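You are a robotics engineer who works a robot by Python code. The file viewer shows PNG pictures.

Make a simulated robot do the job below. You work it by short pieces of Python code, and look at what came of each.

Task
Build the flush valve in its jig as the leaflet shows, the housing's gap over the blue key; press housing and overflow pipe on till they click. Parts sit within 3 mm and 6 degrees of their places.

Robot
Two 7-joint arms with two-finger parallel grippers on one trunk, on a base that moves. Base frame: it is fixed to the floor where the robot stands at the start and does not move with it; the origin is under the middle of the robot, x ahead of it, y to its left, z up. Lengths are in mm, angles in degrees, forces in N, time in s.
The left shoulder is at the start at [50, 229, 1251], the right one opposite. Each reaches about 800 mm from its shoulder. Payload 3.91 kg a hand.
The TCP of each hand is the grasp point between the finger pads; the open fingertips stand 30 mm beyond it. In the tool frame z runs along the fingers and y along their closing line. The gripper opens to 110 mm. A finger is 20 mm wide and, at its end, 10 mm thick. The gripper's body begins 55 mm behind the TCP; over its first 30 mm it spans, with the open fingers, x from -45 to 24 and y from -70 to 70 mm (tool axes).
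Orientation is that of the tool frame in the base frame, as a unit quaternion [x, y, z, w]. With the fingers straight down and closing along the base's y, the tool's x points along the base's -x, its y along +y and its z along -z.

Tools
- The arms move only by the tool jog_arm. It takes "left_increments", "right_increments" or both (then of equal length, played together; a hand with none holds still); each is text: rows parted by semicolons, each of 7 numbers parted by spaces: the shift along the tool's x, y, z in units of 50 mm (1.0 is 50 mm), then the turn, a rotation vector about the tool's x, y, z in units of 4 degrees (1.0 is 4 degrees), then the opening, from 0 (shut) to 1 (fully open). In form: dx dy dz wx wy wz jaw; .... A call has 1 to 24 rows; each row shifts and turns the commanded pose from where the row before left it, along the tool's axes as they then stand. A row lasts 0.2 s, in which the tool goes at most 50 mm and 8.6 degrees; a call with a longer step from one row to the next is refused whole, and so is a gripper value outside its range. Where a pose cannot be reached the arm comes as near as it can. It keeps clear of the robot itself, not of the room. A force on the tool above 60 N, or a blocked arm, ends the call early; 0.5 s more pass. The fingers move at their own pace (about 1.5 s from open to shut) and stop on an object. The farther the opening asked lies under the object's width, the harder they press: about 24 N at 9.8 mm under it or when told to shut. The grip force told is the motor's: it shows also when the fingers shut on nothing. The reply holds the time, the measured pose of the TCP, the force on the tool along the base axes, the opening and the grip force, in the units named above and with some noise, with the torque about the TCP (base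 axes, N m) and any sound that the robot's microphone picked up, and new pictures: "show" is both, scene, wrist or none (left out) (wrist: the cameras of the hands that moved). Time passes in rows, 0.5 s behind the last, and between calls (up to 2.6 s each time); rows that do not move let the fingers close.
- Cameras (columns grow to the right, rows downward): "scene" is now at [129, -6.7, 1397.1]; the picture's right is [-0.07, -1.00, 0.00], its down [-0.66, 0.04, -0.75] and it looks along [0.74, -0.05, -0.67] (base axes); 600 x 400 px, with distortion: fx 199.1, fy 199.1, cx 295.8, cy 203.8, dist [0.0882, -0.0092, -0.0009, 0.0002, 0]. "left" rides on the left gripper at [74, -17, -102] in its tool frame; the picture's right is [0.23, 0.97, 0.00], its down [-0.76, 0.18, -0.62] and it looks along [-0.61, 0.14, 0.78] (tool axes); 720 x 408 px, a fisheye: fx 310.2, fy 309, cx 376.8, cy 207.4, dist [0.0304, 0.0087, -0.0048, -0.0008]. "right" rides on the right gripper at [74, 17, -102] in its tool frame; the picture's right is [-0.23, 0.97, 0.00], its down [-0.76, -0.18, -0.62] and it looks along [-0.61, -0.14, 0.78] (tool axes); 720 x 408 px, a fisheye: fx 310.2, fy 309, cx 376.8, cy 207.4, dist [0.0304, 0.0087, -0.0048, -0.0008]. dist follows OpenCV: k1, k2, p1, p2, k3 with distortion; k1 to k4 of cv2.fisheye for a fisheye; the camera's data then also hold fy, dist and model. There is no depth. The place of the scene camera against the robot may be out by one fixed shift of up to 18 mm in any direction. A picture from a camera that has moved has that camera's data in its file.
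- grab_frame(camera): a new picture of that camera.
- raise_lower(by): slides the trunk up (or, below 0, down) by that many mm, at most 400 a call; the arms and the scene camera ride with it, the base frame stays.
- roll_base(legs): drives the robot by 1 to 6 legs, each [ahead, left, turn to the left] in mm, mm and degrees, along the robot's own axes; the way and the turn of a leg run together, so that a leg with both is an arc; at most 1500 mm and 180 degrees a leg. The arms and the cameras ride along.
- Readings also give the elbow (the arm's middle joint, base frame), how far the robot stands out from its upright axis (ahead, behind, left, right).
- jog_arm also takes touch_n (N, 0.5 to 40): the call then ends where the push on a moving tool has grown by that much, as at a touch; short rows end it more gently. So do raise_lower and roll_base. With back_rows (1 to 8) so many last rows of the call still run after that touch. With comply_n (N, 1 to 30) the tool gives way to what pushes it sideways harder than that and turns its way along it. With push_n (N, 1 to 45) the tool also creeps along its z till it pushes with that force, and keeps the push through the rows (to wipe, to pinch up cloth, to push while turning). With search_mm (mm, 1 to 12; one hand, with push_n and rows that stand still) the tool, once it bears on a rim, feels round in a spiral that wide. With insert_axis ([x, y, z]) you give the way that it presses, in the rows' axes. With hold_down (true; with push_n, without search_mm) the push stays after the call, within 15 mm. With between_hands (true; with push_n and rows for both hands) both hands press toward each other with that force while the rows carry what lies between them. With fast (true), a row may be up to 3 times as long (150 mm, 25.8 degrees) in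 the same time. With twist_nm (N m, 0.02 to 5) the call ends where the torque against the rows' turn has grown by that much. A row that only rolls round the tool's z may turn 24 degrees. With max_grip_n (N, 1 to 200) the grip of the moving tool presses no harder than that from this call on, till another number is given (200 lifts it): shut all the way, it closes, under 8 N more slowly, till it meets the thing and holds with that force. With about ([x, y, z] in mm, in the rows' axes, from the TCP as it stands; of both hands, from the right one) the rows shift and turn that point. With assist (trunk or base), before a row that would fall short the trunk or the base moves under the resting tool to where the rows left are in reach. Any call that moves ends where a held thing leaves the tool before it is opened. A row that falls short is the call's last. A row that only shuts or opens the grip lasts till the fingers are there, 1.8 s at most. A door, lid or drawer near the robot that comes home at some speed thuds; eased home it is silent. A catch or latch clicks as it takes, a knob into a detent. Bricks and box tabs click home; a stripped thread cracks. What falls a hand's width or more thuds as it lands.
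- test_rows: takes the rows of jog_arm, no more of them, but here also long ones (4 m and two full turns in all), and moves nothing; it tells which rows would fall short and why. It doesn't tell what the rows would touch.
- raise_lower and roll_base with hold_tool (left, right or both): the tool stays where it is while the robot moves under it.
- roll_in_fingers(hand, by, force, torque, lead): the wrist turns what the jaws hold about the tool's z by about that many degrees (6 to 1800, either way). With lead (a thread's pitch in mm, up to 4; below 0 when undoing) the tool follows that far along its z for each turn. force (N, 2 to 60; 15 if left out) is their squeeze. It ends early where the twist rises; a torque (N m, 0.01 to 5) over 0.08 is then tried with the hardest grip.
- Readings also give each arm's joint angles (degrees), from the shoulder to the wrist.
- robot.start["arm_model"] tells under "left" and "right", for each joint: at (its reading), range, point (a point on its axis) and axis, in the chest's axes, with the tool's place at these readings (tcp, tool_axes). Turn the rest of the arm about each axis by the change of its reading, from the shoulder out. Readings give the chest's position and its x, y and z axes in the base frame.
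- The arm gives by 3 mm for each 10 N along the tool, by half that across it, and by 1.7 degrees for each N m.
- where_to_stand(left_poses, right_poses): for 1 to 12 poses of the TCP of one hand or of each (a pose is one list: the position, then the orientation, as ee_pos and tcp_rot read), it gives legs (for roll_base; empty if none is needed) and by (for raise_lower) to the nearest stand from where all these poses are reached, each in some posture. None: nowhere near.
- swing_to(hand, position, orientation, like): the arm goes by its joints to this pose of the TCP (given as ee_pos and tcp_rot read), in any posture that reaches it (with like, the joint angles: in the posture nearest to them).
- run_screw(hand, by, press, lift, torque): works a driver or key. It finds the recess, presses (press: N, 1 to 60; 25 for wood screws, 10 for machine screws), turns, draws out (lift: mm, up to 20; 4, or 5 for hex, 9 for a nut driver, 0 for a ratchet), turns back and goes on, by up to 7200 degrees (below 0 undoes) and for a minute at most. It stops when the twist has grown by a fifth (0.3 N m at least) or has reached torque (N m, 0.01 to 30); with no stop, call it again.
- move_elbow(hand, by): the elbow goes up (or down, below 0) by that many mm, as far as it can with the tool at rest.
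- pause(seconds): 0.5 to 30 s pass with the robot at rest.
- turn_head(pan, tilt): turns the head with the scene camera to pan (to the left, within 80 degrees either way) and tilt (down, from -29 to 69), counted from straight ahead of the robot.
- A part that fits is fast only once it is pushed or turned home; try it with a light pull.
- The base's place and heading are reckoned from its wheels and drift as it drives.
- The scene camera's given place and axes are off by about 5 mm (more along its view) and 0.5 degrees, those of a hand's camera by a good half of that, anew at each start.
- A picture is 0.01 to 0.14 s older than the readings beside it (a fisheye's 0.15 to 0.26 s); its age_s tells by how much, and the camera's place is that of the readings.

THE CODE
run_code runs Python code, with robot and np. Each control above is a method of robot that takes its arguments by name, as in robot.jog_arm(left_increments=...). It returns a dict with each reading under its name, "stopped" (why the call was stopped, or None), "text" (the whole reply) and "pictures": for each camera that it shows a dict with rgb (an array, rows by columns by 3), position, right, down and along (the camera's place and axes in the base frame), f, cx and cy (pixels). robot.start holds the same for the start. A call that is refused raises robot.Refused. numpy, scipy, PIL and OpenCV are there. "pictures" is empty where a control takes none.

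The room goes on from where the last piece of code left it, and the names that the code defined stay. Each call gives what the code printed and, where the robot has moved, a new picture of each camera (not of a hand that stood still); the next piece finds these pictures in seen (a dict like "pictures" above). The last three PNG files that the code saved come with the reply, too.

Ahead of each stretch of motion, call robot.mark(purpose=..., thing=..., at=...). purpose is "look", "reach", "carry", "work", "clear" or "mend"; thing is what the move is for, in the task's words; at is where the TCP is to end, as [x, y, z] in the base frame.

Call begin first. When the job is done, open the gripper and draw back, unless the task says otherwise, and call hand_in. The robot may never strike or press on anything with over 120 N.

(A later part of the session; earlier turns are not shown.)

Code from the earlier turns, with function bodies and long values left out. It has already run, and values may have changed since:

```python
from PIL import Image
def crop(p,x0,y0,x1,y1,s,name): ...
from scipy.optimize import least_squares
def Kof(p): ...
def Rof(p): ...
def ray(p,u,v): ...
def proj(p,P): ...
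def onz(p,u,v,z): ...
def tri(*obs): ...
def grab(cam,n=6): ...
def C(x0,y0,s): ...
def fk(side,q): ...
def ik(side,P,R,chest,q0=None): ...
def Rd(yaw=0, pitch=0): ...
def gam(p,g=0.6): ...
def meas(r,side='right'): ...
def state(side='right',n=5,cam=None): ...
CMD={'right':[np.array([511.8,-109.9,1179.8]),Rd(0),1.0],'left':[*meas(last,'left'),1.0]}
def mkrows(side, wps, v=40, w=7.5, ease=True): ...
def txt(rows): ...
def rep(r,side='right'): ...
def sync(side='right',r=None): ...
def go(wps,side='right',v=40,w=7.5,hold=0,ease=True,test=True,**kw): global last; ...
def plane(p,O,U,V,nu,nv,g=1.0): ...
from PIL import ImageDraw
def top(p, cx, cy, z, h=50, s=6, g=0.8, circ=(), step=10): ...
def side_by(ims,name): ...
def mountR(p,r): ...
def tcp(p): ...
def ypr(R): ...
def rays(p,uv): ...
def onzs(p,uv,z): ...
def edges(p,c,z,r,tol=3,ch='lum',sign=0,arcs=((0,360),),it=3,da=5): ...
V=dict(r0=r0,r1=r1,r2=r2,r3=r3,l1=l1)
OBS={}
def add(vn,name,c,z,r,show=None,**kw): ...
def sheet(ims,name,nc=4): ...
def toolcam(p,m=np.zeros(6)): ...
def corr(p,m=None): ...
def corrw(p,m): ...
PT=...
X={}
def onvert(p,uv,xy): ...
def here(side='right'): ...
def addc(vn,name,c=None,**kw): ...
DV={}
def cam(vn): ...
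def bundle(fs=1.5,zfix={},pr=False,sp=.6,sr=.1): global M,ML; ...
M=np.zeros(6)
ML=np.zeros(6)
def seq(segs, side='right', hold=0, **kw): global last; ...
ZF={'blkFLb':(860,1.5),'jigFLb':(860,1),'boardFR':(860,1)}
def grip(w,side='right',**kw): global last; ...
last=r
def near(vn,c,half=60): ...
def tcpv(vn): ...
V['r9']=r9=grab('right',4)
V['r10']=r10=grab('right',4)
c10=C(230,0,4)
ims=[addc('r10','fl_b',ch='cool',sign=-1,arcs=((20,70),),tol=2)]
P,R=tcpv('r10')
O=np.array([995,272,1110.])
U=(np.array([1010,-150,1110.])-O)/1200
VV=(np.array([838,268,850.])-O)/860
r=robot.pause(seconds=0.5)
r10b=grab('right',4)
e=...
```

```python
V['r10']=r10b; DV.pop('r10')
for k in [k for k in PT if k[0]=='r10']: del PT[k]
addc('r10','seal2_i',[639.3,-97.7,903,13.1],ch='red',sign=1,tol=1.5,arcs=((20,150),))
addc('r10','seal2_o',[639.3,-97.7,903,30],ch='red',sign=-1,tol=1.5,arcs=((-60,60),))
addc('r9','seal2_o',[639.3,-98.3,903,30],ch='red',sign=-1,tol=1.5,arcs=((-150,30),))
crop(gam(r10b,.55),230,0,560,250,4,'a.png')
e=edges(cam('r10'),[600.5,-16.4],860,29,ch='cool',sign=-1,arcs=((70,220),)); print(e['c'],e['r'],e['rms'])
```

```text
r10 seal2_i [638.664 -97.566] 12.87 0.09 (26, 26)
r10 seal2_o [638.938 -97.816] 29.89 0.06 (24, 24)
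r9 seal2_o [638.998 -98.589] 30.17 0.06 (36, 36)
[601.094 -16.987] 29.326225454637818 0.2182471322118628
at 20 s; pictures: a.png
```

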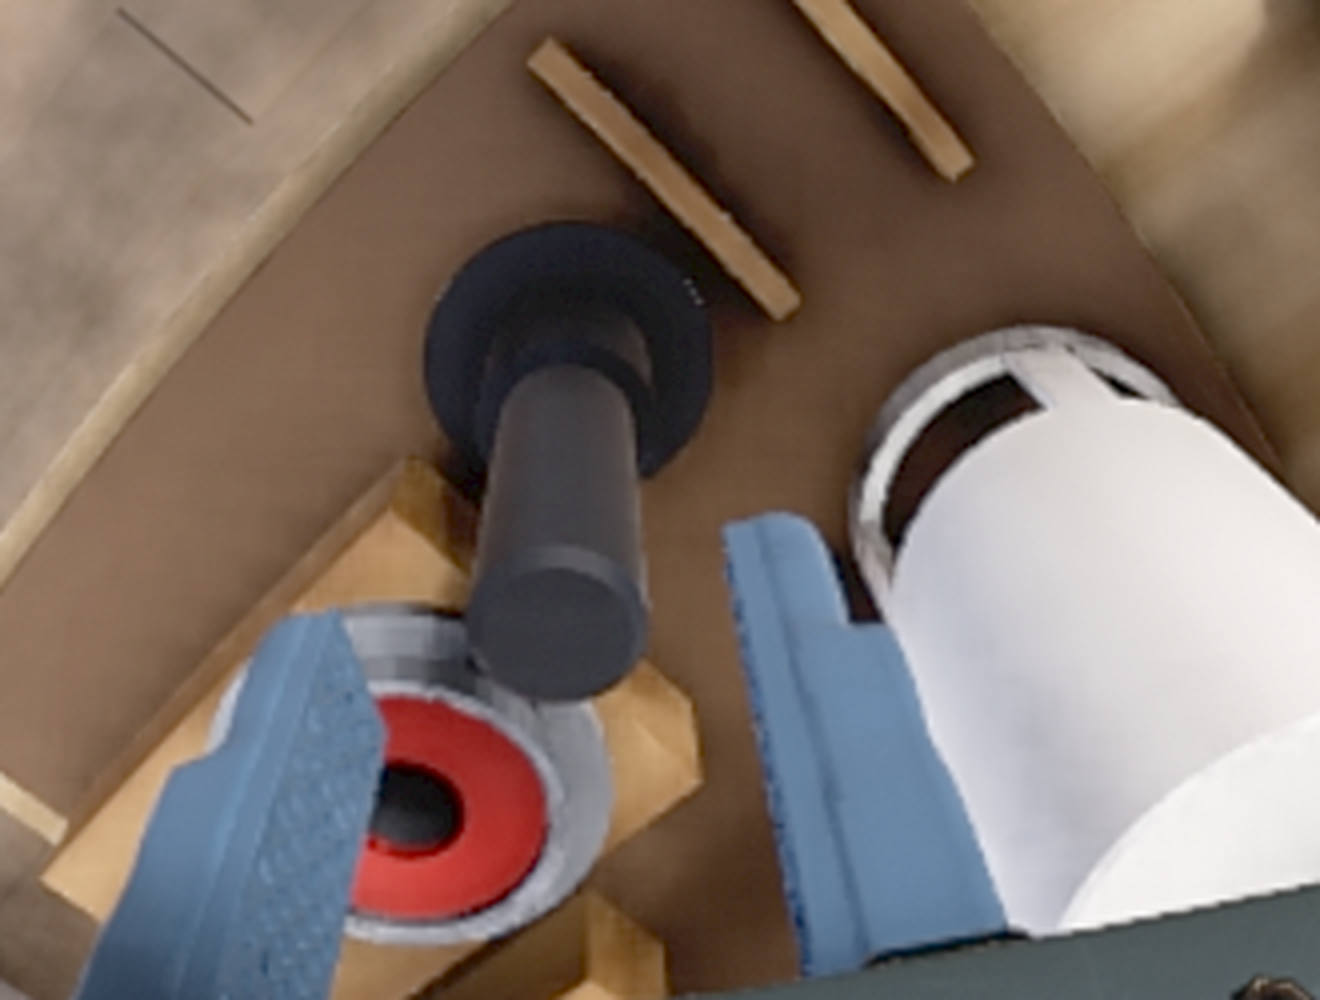

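```python
PT['r10','stemtop']=c10(557,633); PT['r10','jigFL']=c10(702,783); PT['r10','blkNL']=c10(590,981)
go([([601.4,-17.1,965],None,34)],v=20,hold=1)
here()
grip(0,max_grip_n=20)
V['r11']=r11=grab('right',4)
tc=toolcam(r11,M)
e=edges(tc,[0,0],105,29,ch='cool',sign=-1,arcs=((-75,75),)); print(e['c'],e['r'],e['rms'])
crop(gam(r11,.55),230,0,560,280,4,'a.png')
```

```text
t 21.0 stop None | pos [602.8 -16.3 963.6] ypr [-29.07   0.     0.  ] F [0.4, -1.1, -0.2] T [-0.01, -0.03, 0.01] w 35.6 gf 0.1 q [76.6, 31.9, -92.7, 109.9, -104.1, 84.8, -71.9] chest [207.2, 69.3, 1250.1]
    right joints allow a turn about the tool's z of: [260.0, -100.0]
tcp(cam) [600.98 -15.67 965.61] [-29.17  -0.02   0.04] cmd [601.4 -17.1 965. ] [-29.   0.   0.]
t 22.0 stop None | pos [602.9 -16.5 963.5] ypr [-29.07  -0.11   0.03] F [-0.6, 0.2, 0.0] T [0.01, 0.03, -0.04] w 22.0 gf 18.7 q [76.6, 32.0, -92.7, 109.9, -104.2, 84.8, -71.9] chest [207.2, 69.3, 1250.1]
    left_mean force: [0.22, -0.19, -0.24]
    right_mean force: [0.02, 0.15, -0.14]
    right joints allow a turn about the tool's z of: [260.0, -100.0]
[ 0.127 -0.844] 29.498099824509776 0.1847449324013378
at 22 s; pictures: scene, right, a.png
```

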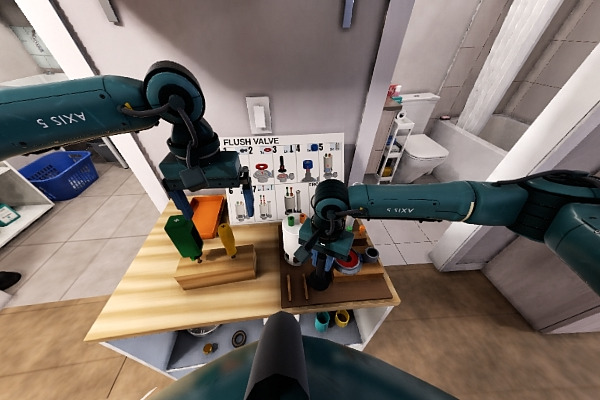

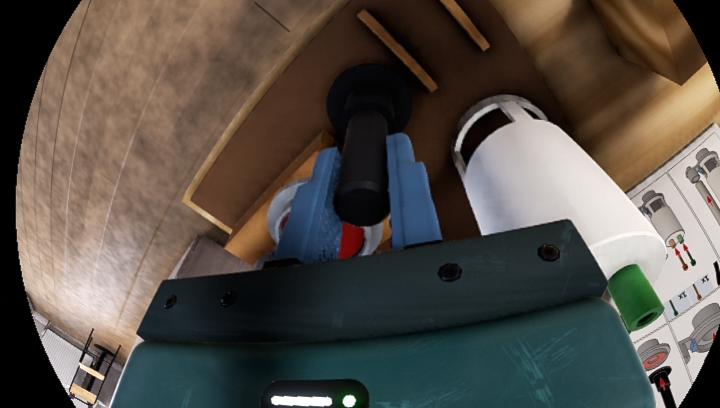

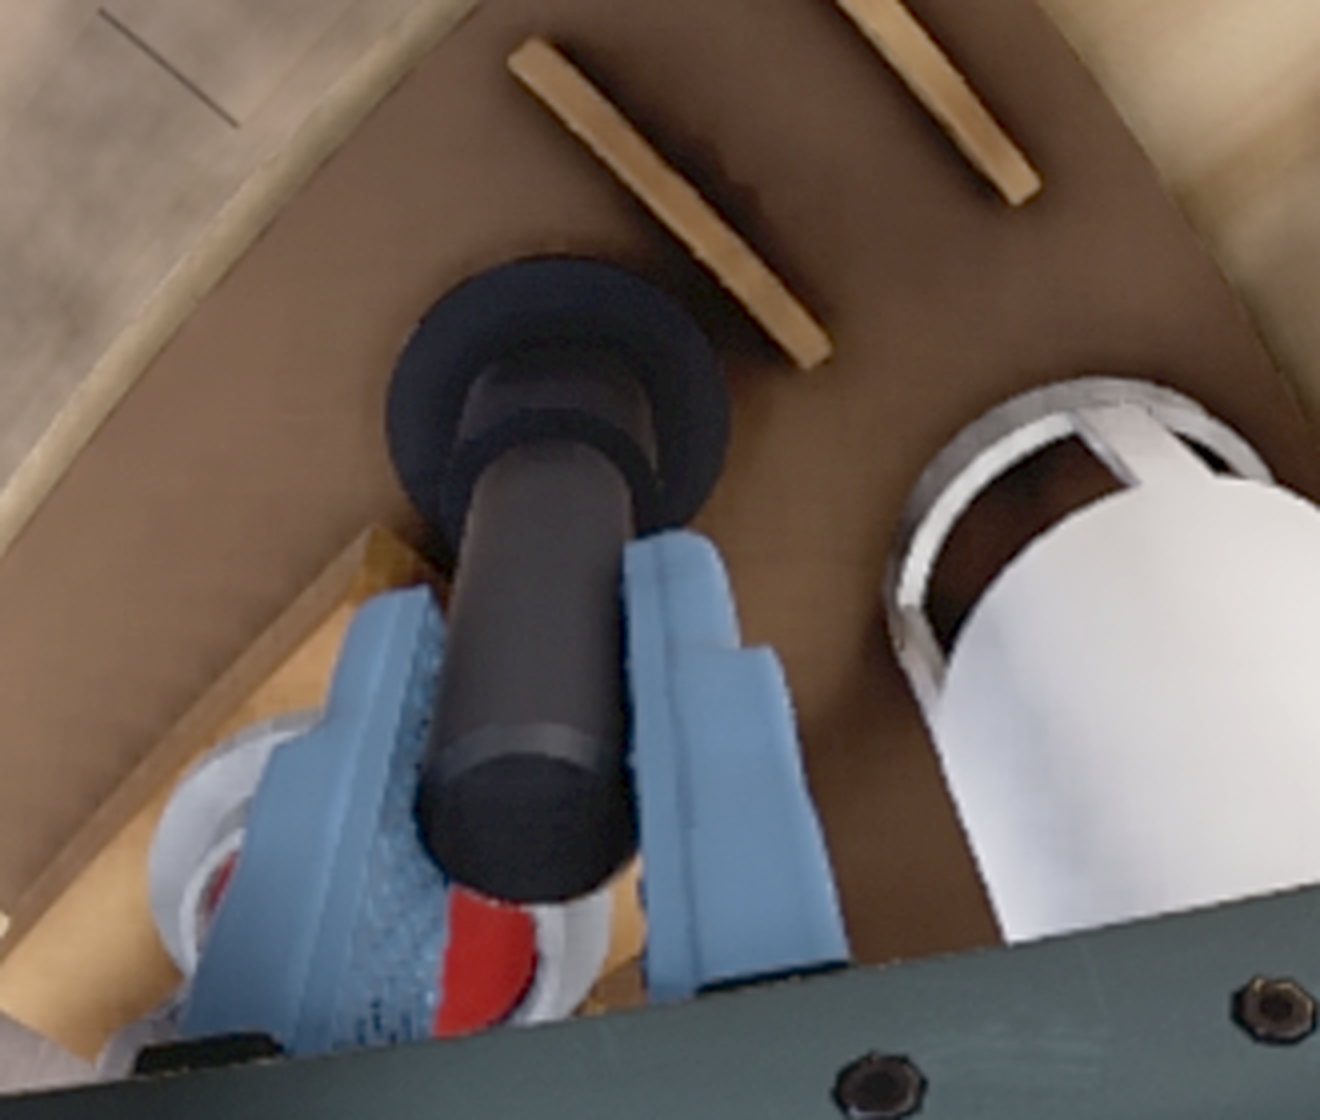

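```python
robot.mark(purpose="carry",thing="black piston",at=[639,-98,1008])
go([([601.4,-17.1,1015],None,None),([612,-40,1042],None,None),([634,-87,1042],None,None),([639.3,-97.8,1020],None,None)],v=30,hold=2)
here()
V['r12']=r12=grab('right',4)
tc=toolcam(r12,M)
e=edges(tc,[0,0],105,29,sign=1,tol=2,arcs=((-75,75),)); print('disc',e['c'],e['r'],e['rms'])
e=edges(tc,[0,0],123,44,ch='cool',sign=-1,arcs=((-100,-15),(25,100))); print('flange',e['c'],e['r'],e['rms'])
e=edges(toolcam(r9,M),[0,0],41.7,44,ch='cool',sign=-1,arcs=((-70,-15),(25,70))); print('flange r9',e['c'],e['r'],e['rms'])
crop(gam(r12,.6),290,20,450,180,6,'a.png')
top(tc,0,0,112,55,8,g=.6,circ=[(0,0,32.3),(0,0,35.5)]).save('b.png')
```

```text
t 23.9 stop None | pos [ 639.5  -97.9 1019.1] ypr [-29.07   0.     0.  ] F [0.2, -0.6, -0.5] T [-0.02, 0.03, 0.05] w 21.6 gf 18.0 q [82.5, 44.0, -88.5, 108.8, -96.3, 88.3, -86.0] chest [207.1, 69.2, 1250.0]
    left_mean force: [-0.18, -0.02, -0.46]
    right_mean force: [-0.31, 0.0, 0.0]
    right joints allow a turn about the tool's z of: [260.0, -80.0]
tcp(cam) [ 638.43  -96.36 1019.57] [-29.23   0.02  -0.01] cmd [ 639.3  -97.8 1020. ] [-29.   0.   0.]
disc [1.173 0.24 ] 30.161091016823413 0.37926065301937617
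flange [-2.038 -1.172] 43.90559237316435 0.15190029202511343
flange r9 [ 0.717 -0.243] 43.96946010029809 0.226837556120074
at 24 s; pictures: scene, right, a.png, b.png
```

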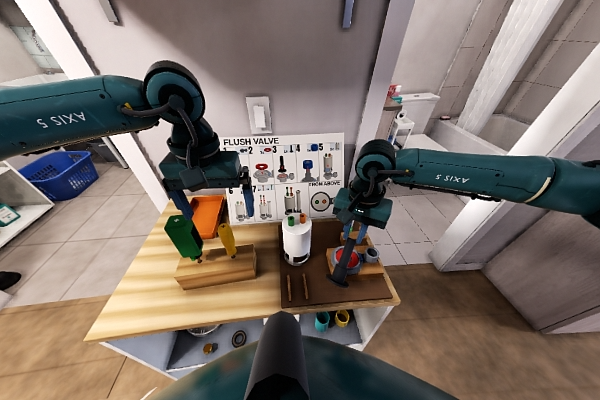

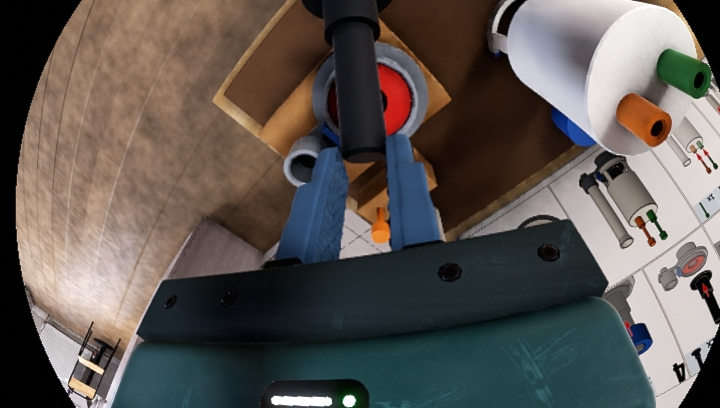

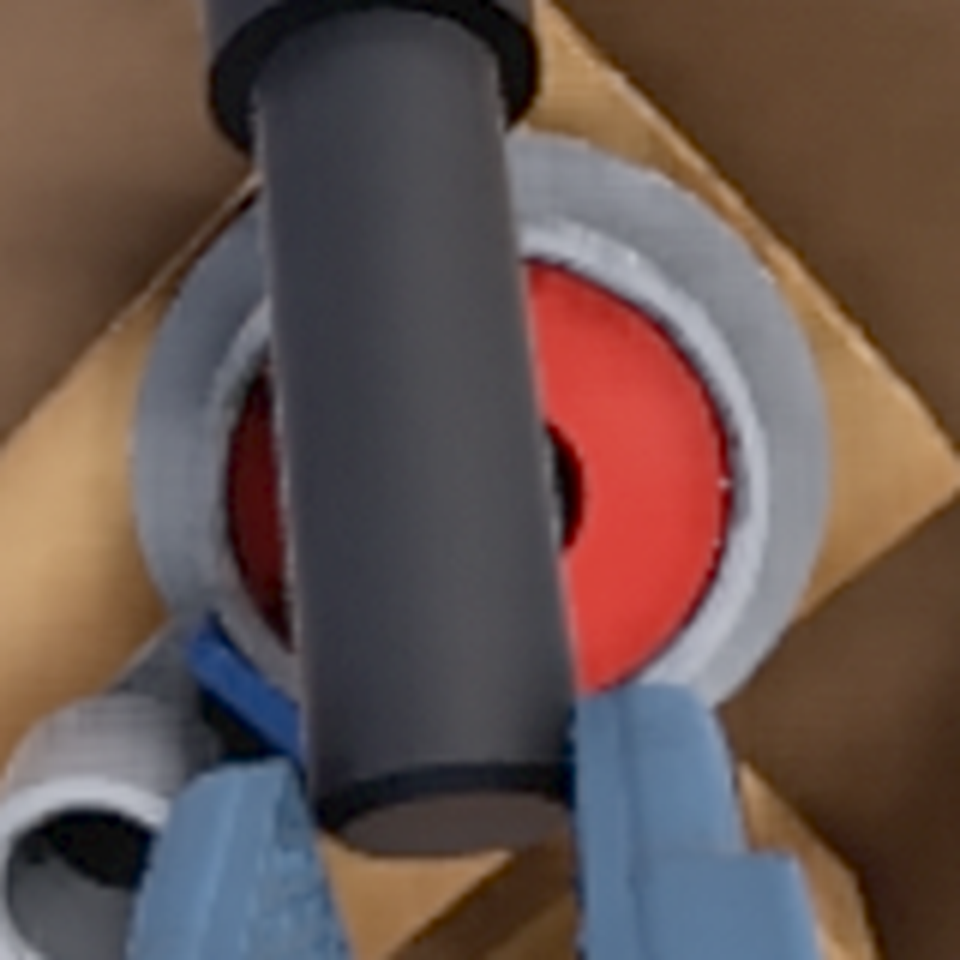

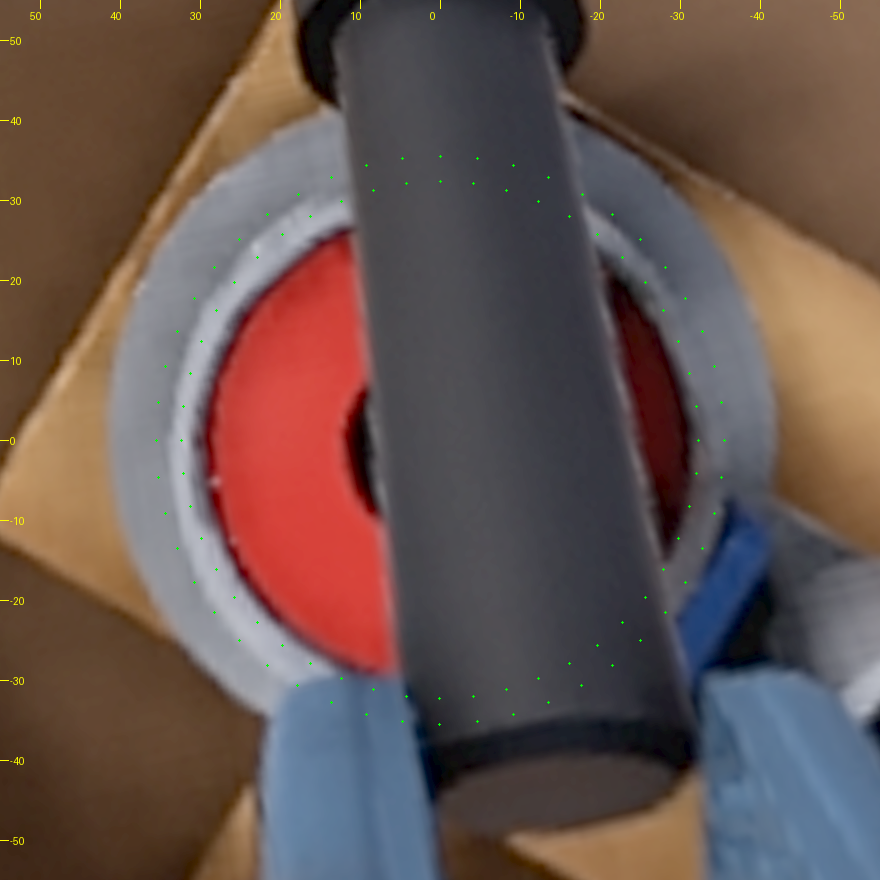

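```python
l12=grab('left',4); s12=grab('scene',4)
crop(gam(l12,.55),40,0,290,150,5,'a.png')
crop(gam(s12,.55),290,205,400,310,9,'b.png')
crop(gam(r12,.5),250,0,480,190,5,'c.png')
print(last['text'])
```

```text
time_s: 23.9
left_ee_pos: [630.6, 199.3, 1130.9]
left_tcp_rot: [0.0, 1.0, 0.0, -0.001]
left_ft_force: [0.0, 0.4, 1.5]
left_mean force: [-0.18, -0.02, -0.46]
left_ft_torque: [0.04, -0.02, 0.02]
left_gripper_width: 110.0
left_finger_force: 0.1
left_joint angles: [96.6, 37.9, -85.1, 107.9, -82.3, 96.9, -109.3]
left_elbow: [514.2, 474.4, 1279.9]
right_ee_pos: [639.5, -97.9, 1019.1]
right_tcp_rot: [0.251, 0.968, 0.0, 0.0]
right_ft_force: [0.2, -0.6, -0.5]
right_mean force: [-0.31, 0.0, 0.0]
right_ft_torque: [-0.02, 0.03, 0.05]
right_gripper_width: 21.6
right_finger_force: 18.0
right_joint angles: [82.5, 44.0, -88.5, 108.8, -96.3, 88.3, -86.0]
right_elbow: [496.1, -361.0, 1221.8]
right joints allow a turn about the tool's z of: [260.0, -80.0]
trunk travel left (down, up): [-471.0, 32.0]
robot x, y, heading: [210.1, 68.3, 0.1]
stands out: [479.0, 295.0, 464.0, 490.0]
chest position: [207.1, 69.2, 1250.0]
chest axes: [[1.0, 0.0017, 0.0], [-0.0017, 1.0, 0.0001], [0.0, -0.0001, 1.0]]
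head pan, tilt: [-3.9, 41.7]
at 24 s; pictures: a.png, b.png, c.png
```

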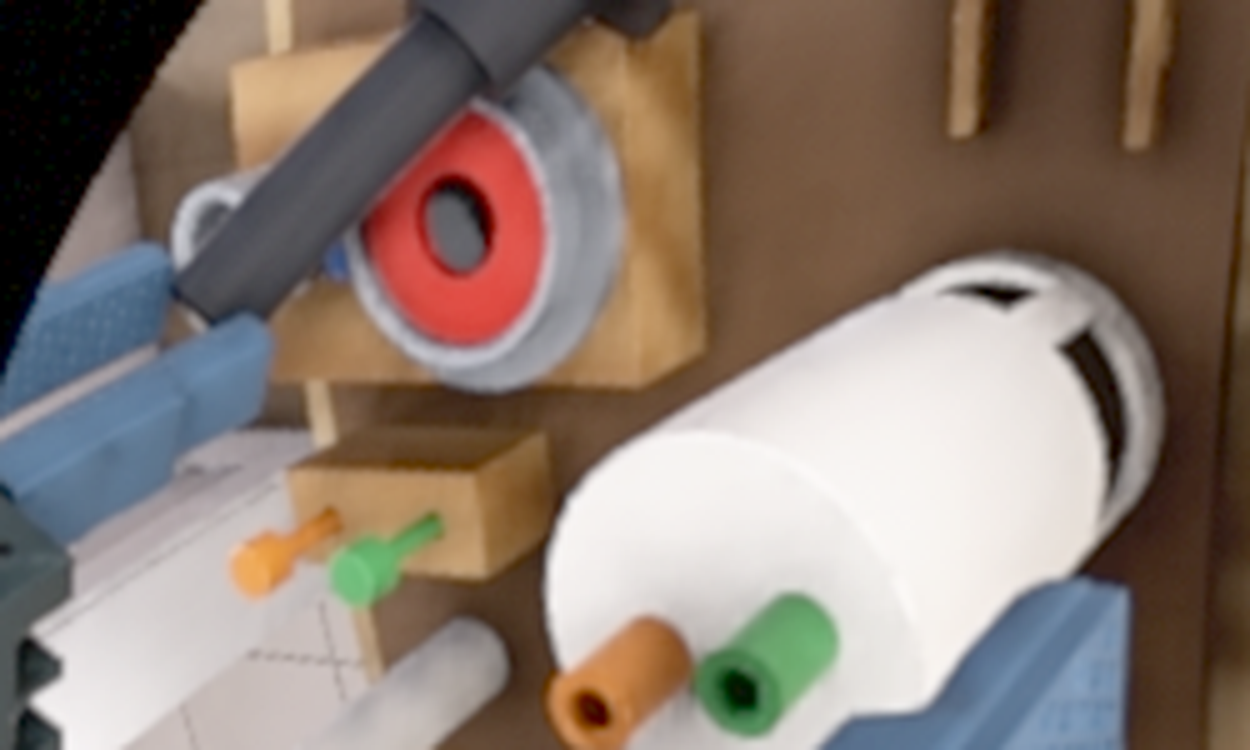

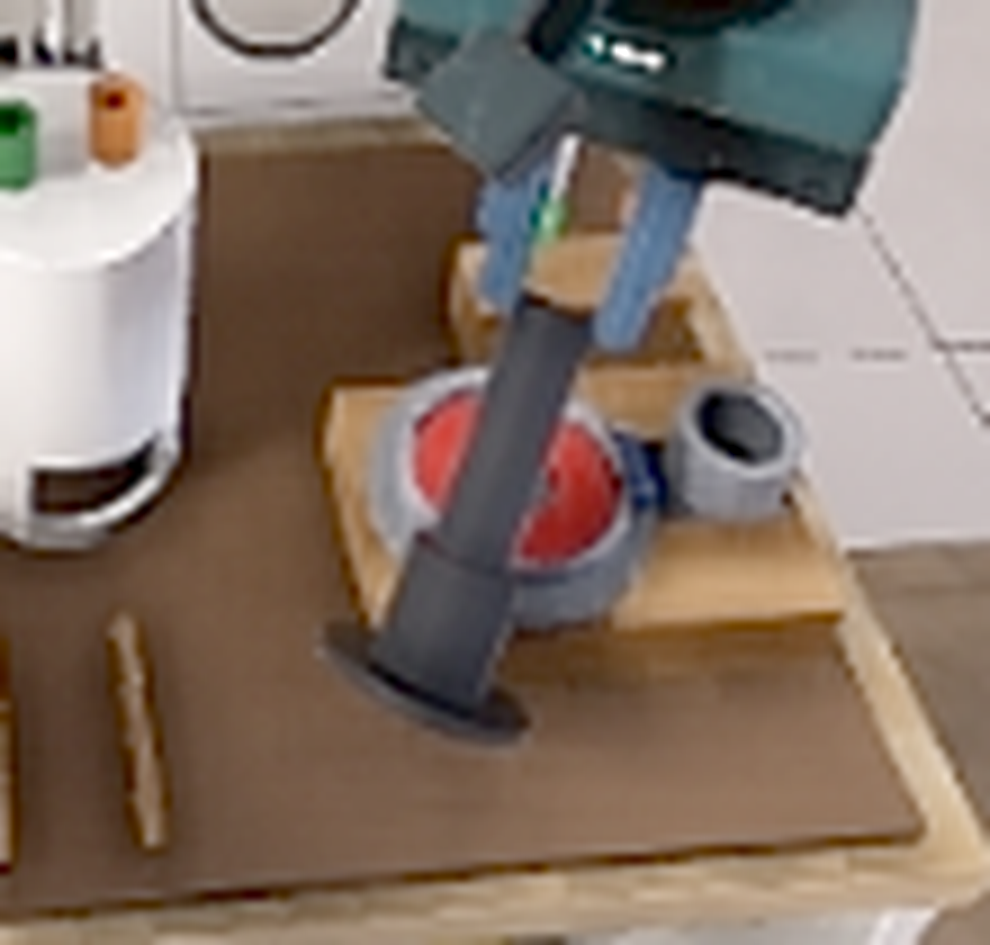

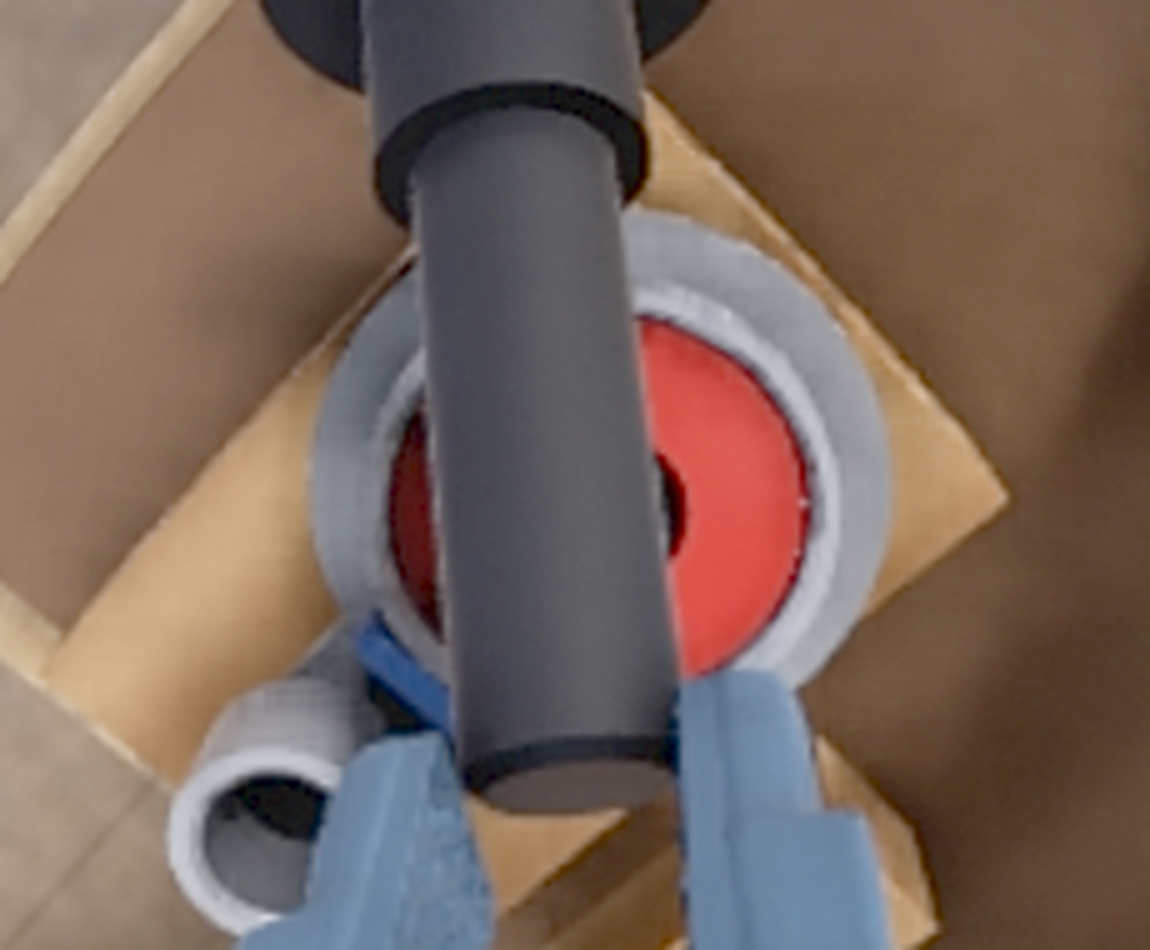

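```python
tc=toolcam(r12,M); P,R=CMD['right'][0],CMD['right'][1]
pl=corrw(l12,ML); ca=C(40,0,5); cc=C(250,0,5); cb=C(290,205,9)
print('left check',proj(pl,X['grod']),ca(357,577),proj(pl,X['jigFL']),ca(640,388))
# silhouette points of the stem (r=11) and collar (r=15)
sil=[(tc,cc(413,190),11),(tc,cc(432,480),11),(tc,cc(455,750),11),(tc,cc(617,165),11),(tc,cc(655,480),11),(tc,cc(680,680),11),(tc,cc(364,20),15),(tc,cc(374,150),15),(tc,cc(636,20),15),(tc,cc(648,130),15)]
def totool(p):
    q=dict(p); q['position']=R.T@(p['position']-P); q['right'],q['down'],q['along']=(R.T@Rof(p)).T; return q
dl=np.array(ca(640,388))-proj(pl,X['jigFL'])[0]
tl=totool(pl)
sil+=[(tl,np.array(ca(*a))-dl,11) for a in ((185,268),(300,140),(410,22),(280,300),(380,196),(470,98))]
def axis(x): return np.array([x[0],x[1],x[2]]),np.array([np.sin(np.radians(x[3])),np.sin(np.radians(x[4])),np.cos(np.radians(x[3]))])
def f(x):
    o,a=axis(x); r=[]
    for p,uv,rad in sil:
        d=ray(p,*uv); n=np.cross(d,a); r.append(abs((p['position']-o)@n)/np.linalg.norm(n)-rad)
    r+=list((proj(tc,o)[0]-cc(570,785))*.5)
    return r
s=least_squares(f,[5,0,25,45,0]); print(s.x,np.round(s.fun,1))
o,a=axis(s.x); u=np.cross([0,1,0],a);u/=np.linalg.norm(u); v=np.cross(a,u)
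t=np.radians(np.arange(0,360,15))
def ring(l,r): return o+a*l+r*(np.outer(np.cos(t),u)+np.outer(np.sin(t),v))
D=ring(112,29.3)@R.T+P; print(D[np.argsort(D[:,2])[:7]].round(1))
def over(p,pts,x0,y0,x1,y1,sc,name,g=.55):
    im=Image.fromarray(gam(p,g)['rgb'][y0:y1,x0:x1]).resize((int((x1-x0)*sc),int((y1-y0)*sc)),Image.LANCZOS); d=ImageDraw.Draw(im)
    for uu,vv in proj(p,pts):
        uu=(uu+.5-x0)*sc;vv=(vv+.5-y0)*sc; d.ellipse([uu-1.5,vv-1.5,uu+1.5,vv+1.5],fill='lime')
    if name: im.save(name)
    return im
pts=np.vstack([ring(0,9.3),ring(3,11),ring(77,15),ring(108,29.3),ring(112,29.3)])
over(tc,np.vstack([pts,[[10,11,30],[10,-11,30],[-10,-11,30],[10,11,0]]]),250,0,480,190,5,'c.png')
over(tl,np.vstack([pts,[[10,11,30],[10,-11,30],[-10,-11,30],[10,11,0]]]),40,0,290,150,5,'a.png')
```

```text
left check [[110.545 116.091]] (110.9, 114.9) [[168.1    77.538]] (167.5, 77.1)
[ 2.235 -0.696 27.724 46.878  3.646] [ 0.   0.  -0.2  0.1  0.   0.2  0.5 -0.   0.3 -0.1 -0.2 -0.8  0.1 -1.1  0.4 -0.2  0.3 -0. ]
[[586.5 -61.2 894.3]
 [581.9 -67.3 894.7]
 [589.9 -54.4 895.4]
 [576.4 -72.4 896.6]
 [591.8 -47.4 897.8]
 [570.5 -76.  899.7]
 [592.2 -40.7 901.5]]
at 24 s; pictures: c.png, a.png
```

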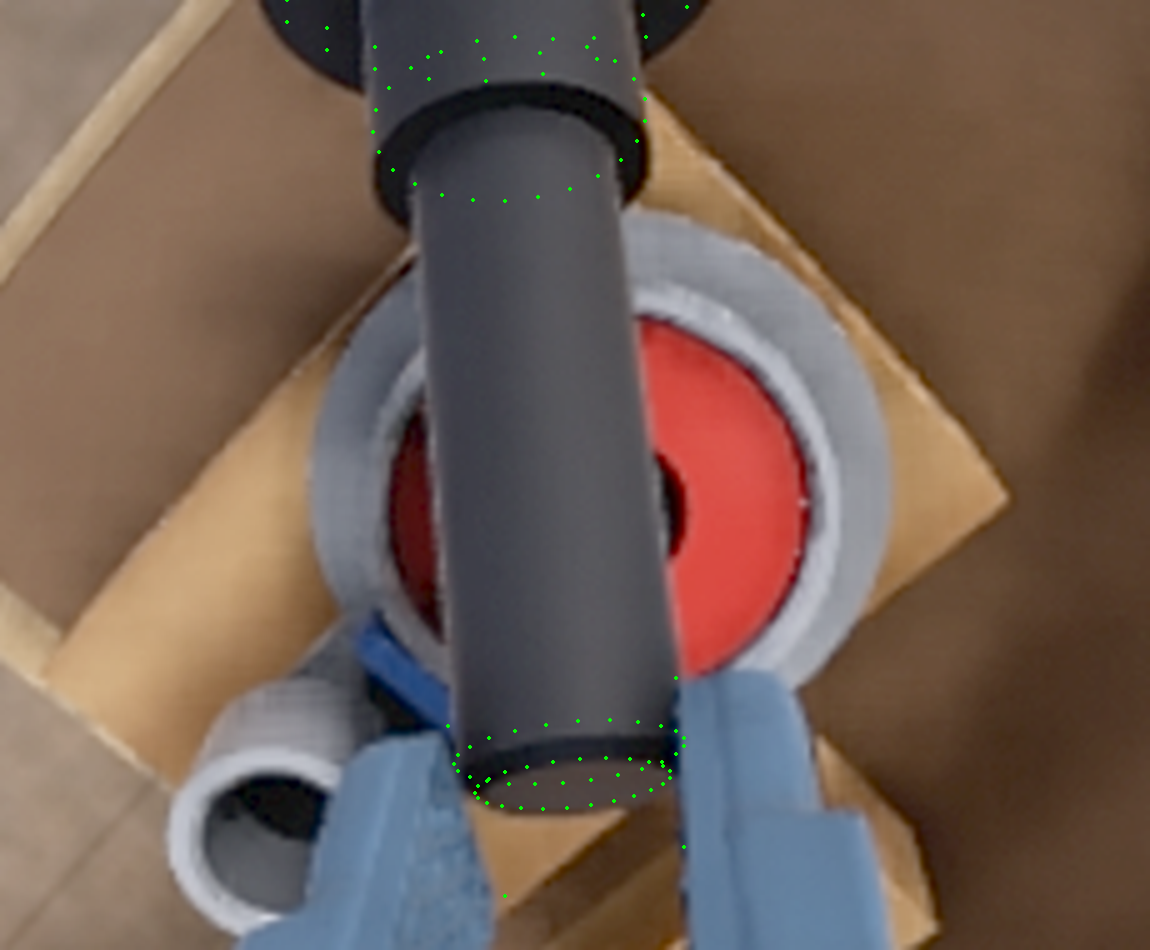

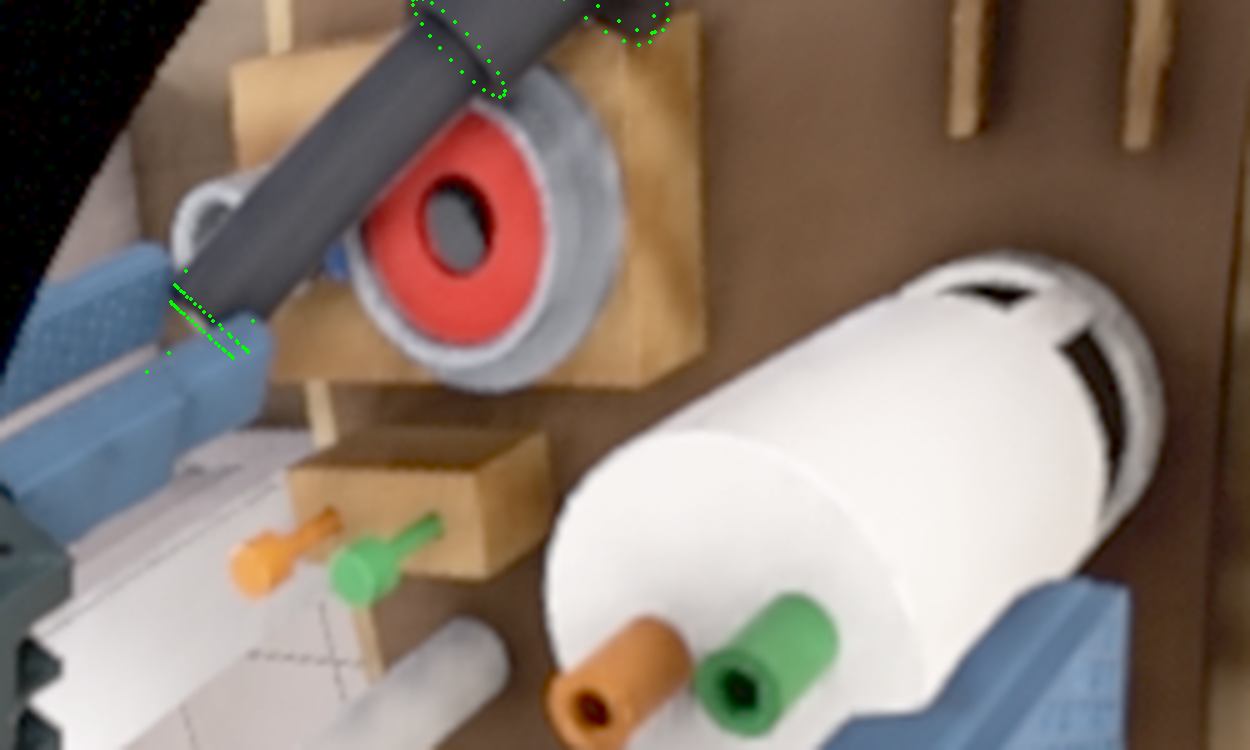

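```python
PV=np.array([4.3,0,29.7]); W0=CMD['right'][0]+CMD['right'][1]@PV; print(W0,CMD['right'][2])
def piv(W,pitch,yaw=-29): R=Rd(yaw,pitch); return (np.array(W)-R@PV,R,None)
print(Rd(-29,47)@axis(s.x)[1])
rows,_=mkrows('right',[piv(W0+[0,0,35],10),piv([639,-98,1026],47),piv([639,-98,1010],47)])
print(robot.test_rows(right_increments=txt(rows))['text'])
q=last['right_joint angles']
for pt in (0,15,30,47):
    p,R,_=piv([639,-98,1025],pt); q,e=ik('right',p,R,np.array([207,69,1250]),q); print(pt,p.round(),q,e)
```

```text
[635.539 -95.715 990.3  ] 0.0
[ 0.033  0.055 -1.   ]
every row is in reach
0 [ 643. -100. 1055.] [ 86.  44. -86. 108. -92.  92. -87.] 0.0
15 [ 636.  -96. 1055.] [  87.   43.  -89.  118. -107.   94.  -76.] 0.0
30 [ 629.  -93. 1053.] [  87.   40.  -94.  126. -122.   99.  -66.] 0.0
47 [ 623.  -89. 1048.] [  87.   34. -103.  131. -140.  109.  -56.] 0.0
at 24 s; pictures: scene
```

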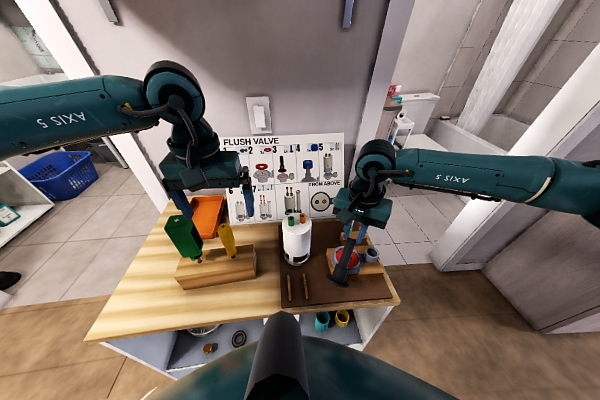

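```python
robot.mark(purpose="mend",thing="black piston",at=[623,-89,1035])
go([piv(W0+[0,0,12],0)],v=4,hold=2,test=False)
r13=grab('right',3); l13=grab('left',3)
side_by([over(toolcam(p,M),pts,290,0,430,190,4.5,None) for p in (r12,r13)],'c.png')
```

```text
t 25.4 stop None | pos [ 639.7  -97.4 1031. ] ypr [-29.07  -0.11   0.03] F [-0.7, 0.5, -0.8] T [-0.01, 0.0, -0.01] w 21.6 gf 17.8 q [83.6, 44.2, -87.6, 109.2, -95.1, 89.6, -85.9] chest [207.2, 69.3, 1250.0]
    left_mean force: [0.35, 0.0, 0.07]
    right_mean force: [0.12, -0.11, -0.52]
    right joints allow a turn about the tool's z of: [260.0, -80.0]
at 25 s; pictures: scene, right, c.png
```

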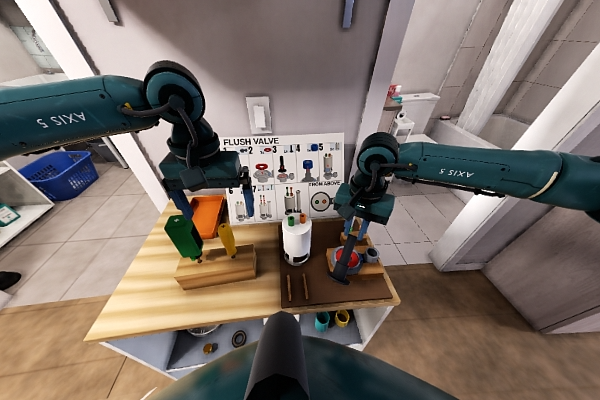

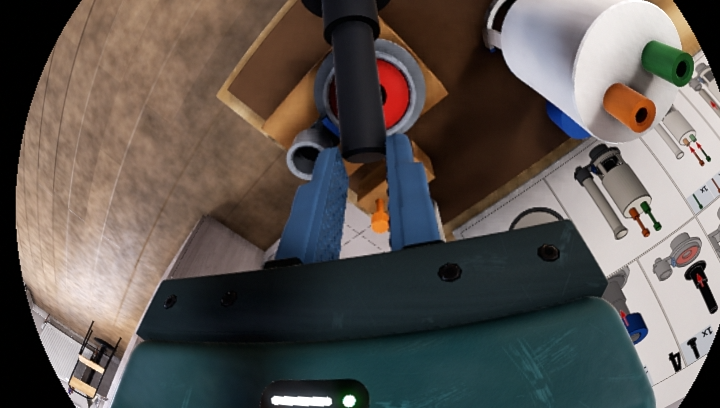

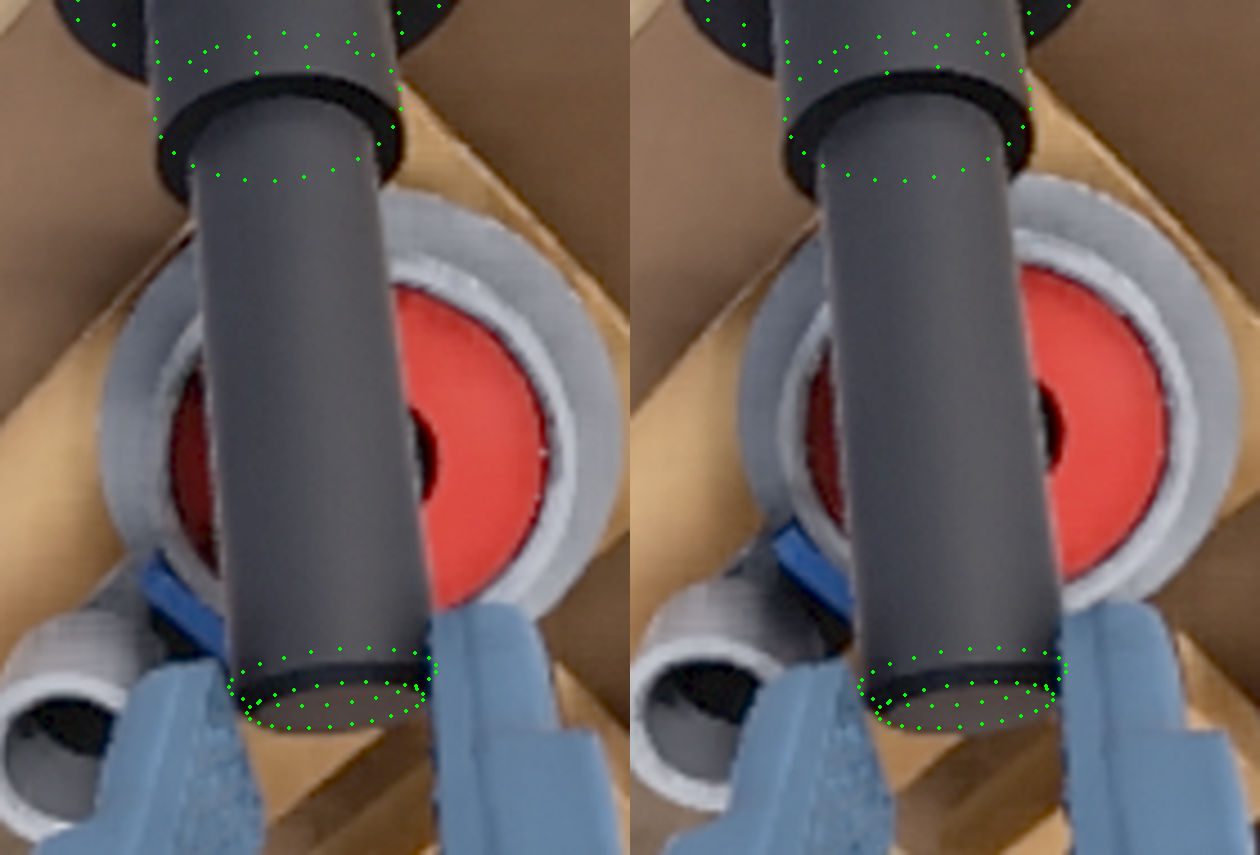

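```python
go([piv([636,-97,1024],6),piv([637,-99,1031],20),piv([638,-100,1030],47)],v=8,w=3.5,hold=2)
r14=grab('right',3); l14=grab('left',4); s14=grab('scene',3)
side_by([over(toolcam(p,M),pts,290,0,430,190,4.5,None) for p in (r13,r14)],'c.png')
crop(gam(l14,.55),40,0,290,150,5,'a.png')
crop(gam(s14,.55),290,205,400,310,9,'b.png')
```

```text
t 29.1 stop None | pos [ 621.6  -89.2 1053.1] ypr [-28.76 -47.11  -0.09] F [-0.1, 1.0, 0.2] T [0.0, 0.03, 0.01] w 21.6 gf 17.7 q [92.4, 33.0, -108.4, 131.8, -136.7, 106.3, -52.1] chest [207.2, 69.7, 1253.5]
    left_mean force: [-0.26, 0.08, -0.34]
    right_mean force: [-0.43, 0.12, -0.32]
    right joints allow a turn about the tool's z of: [230.0, -150.0]
at 29 s; pictures: scene, right, c.png, a.png, b.png
```

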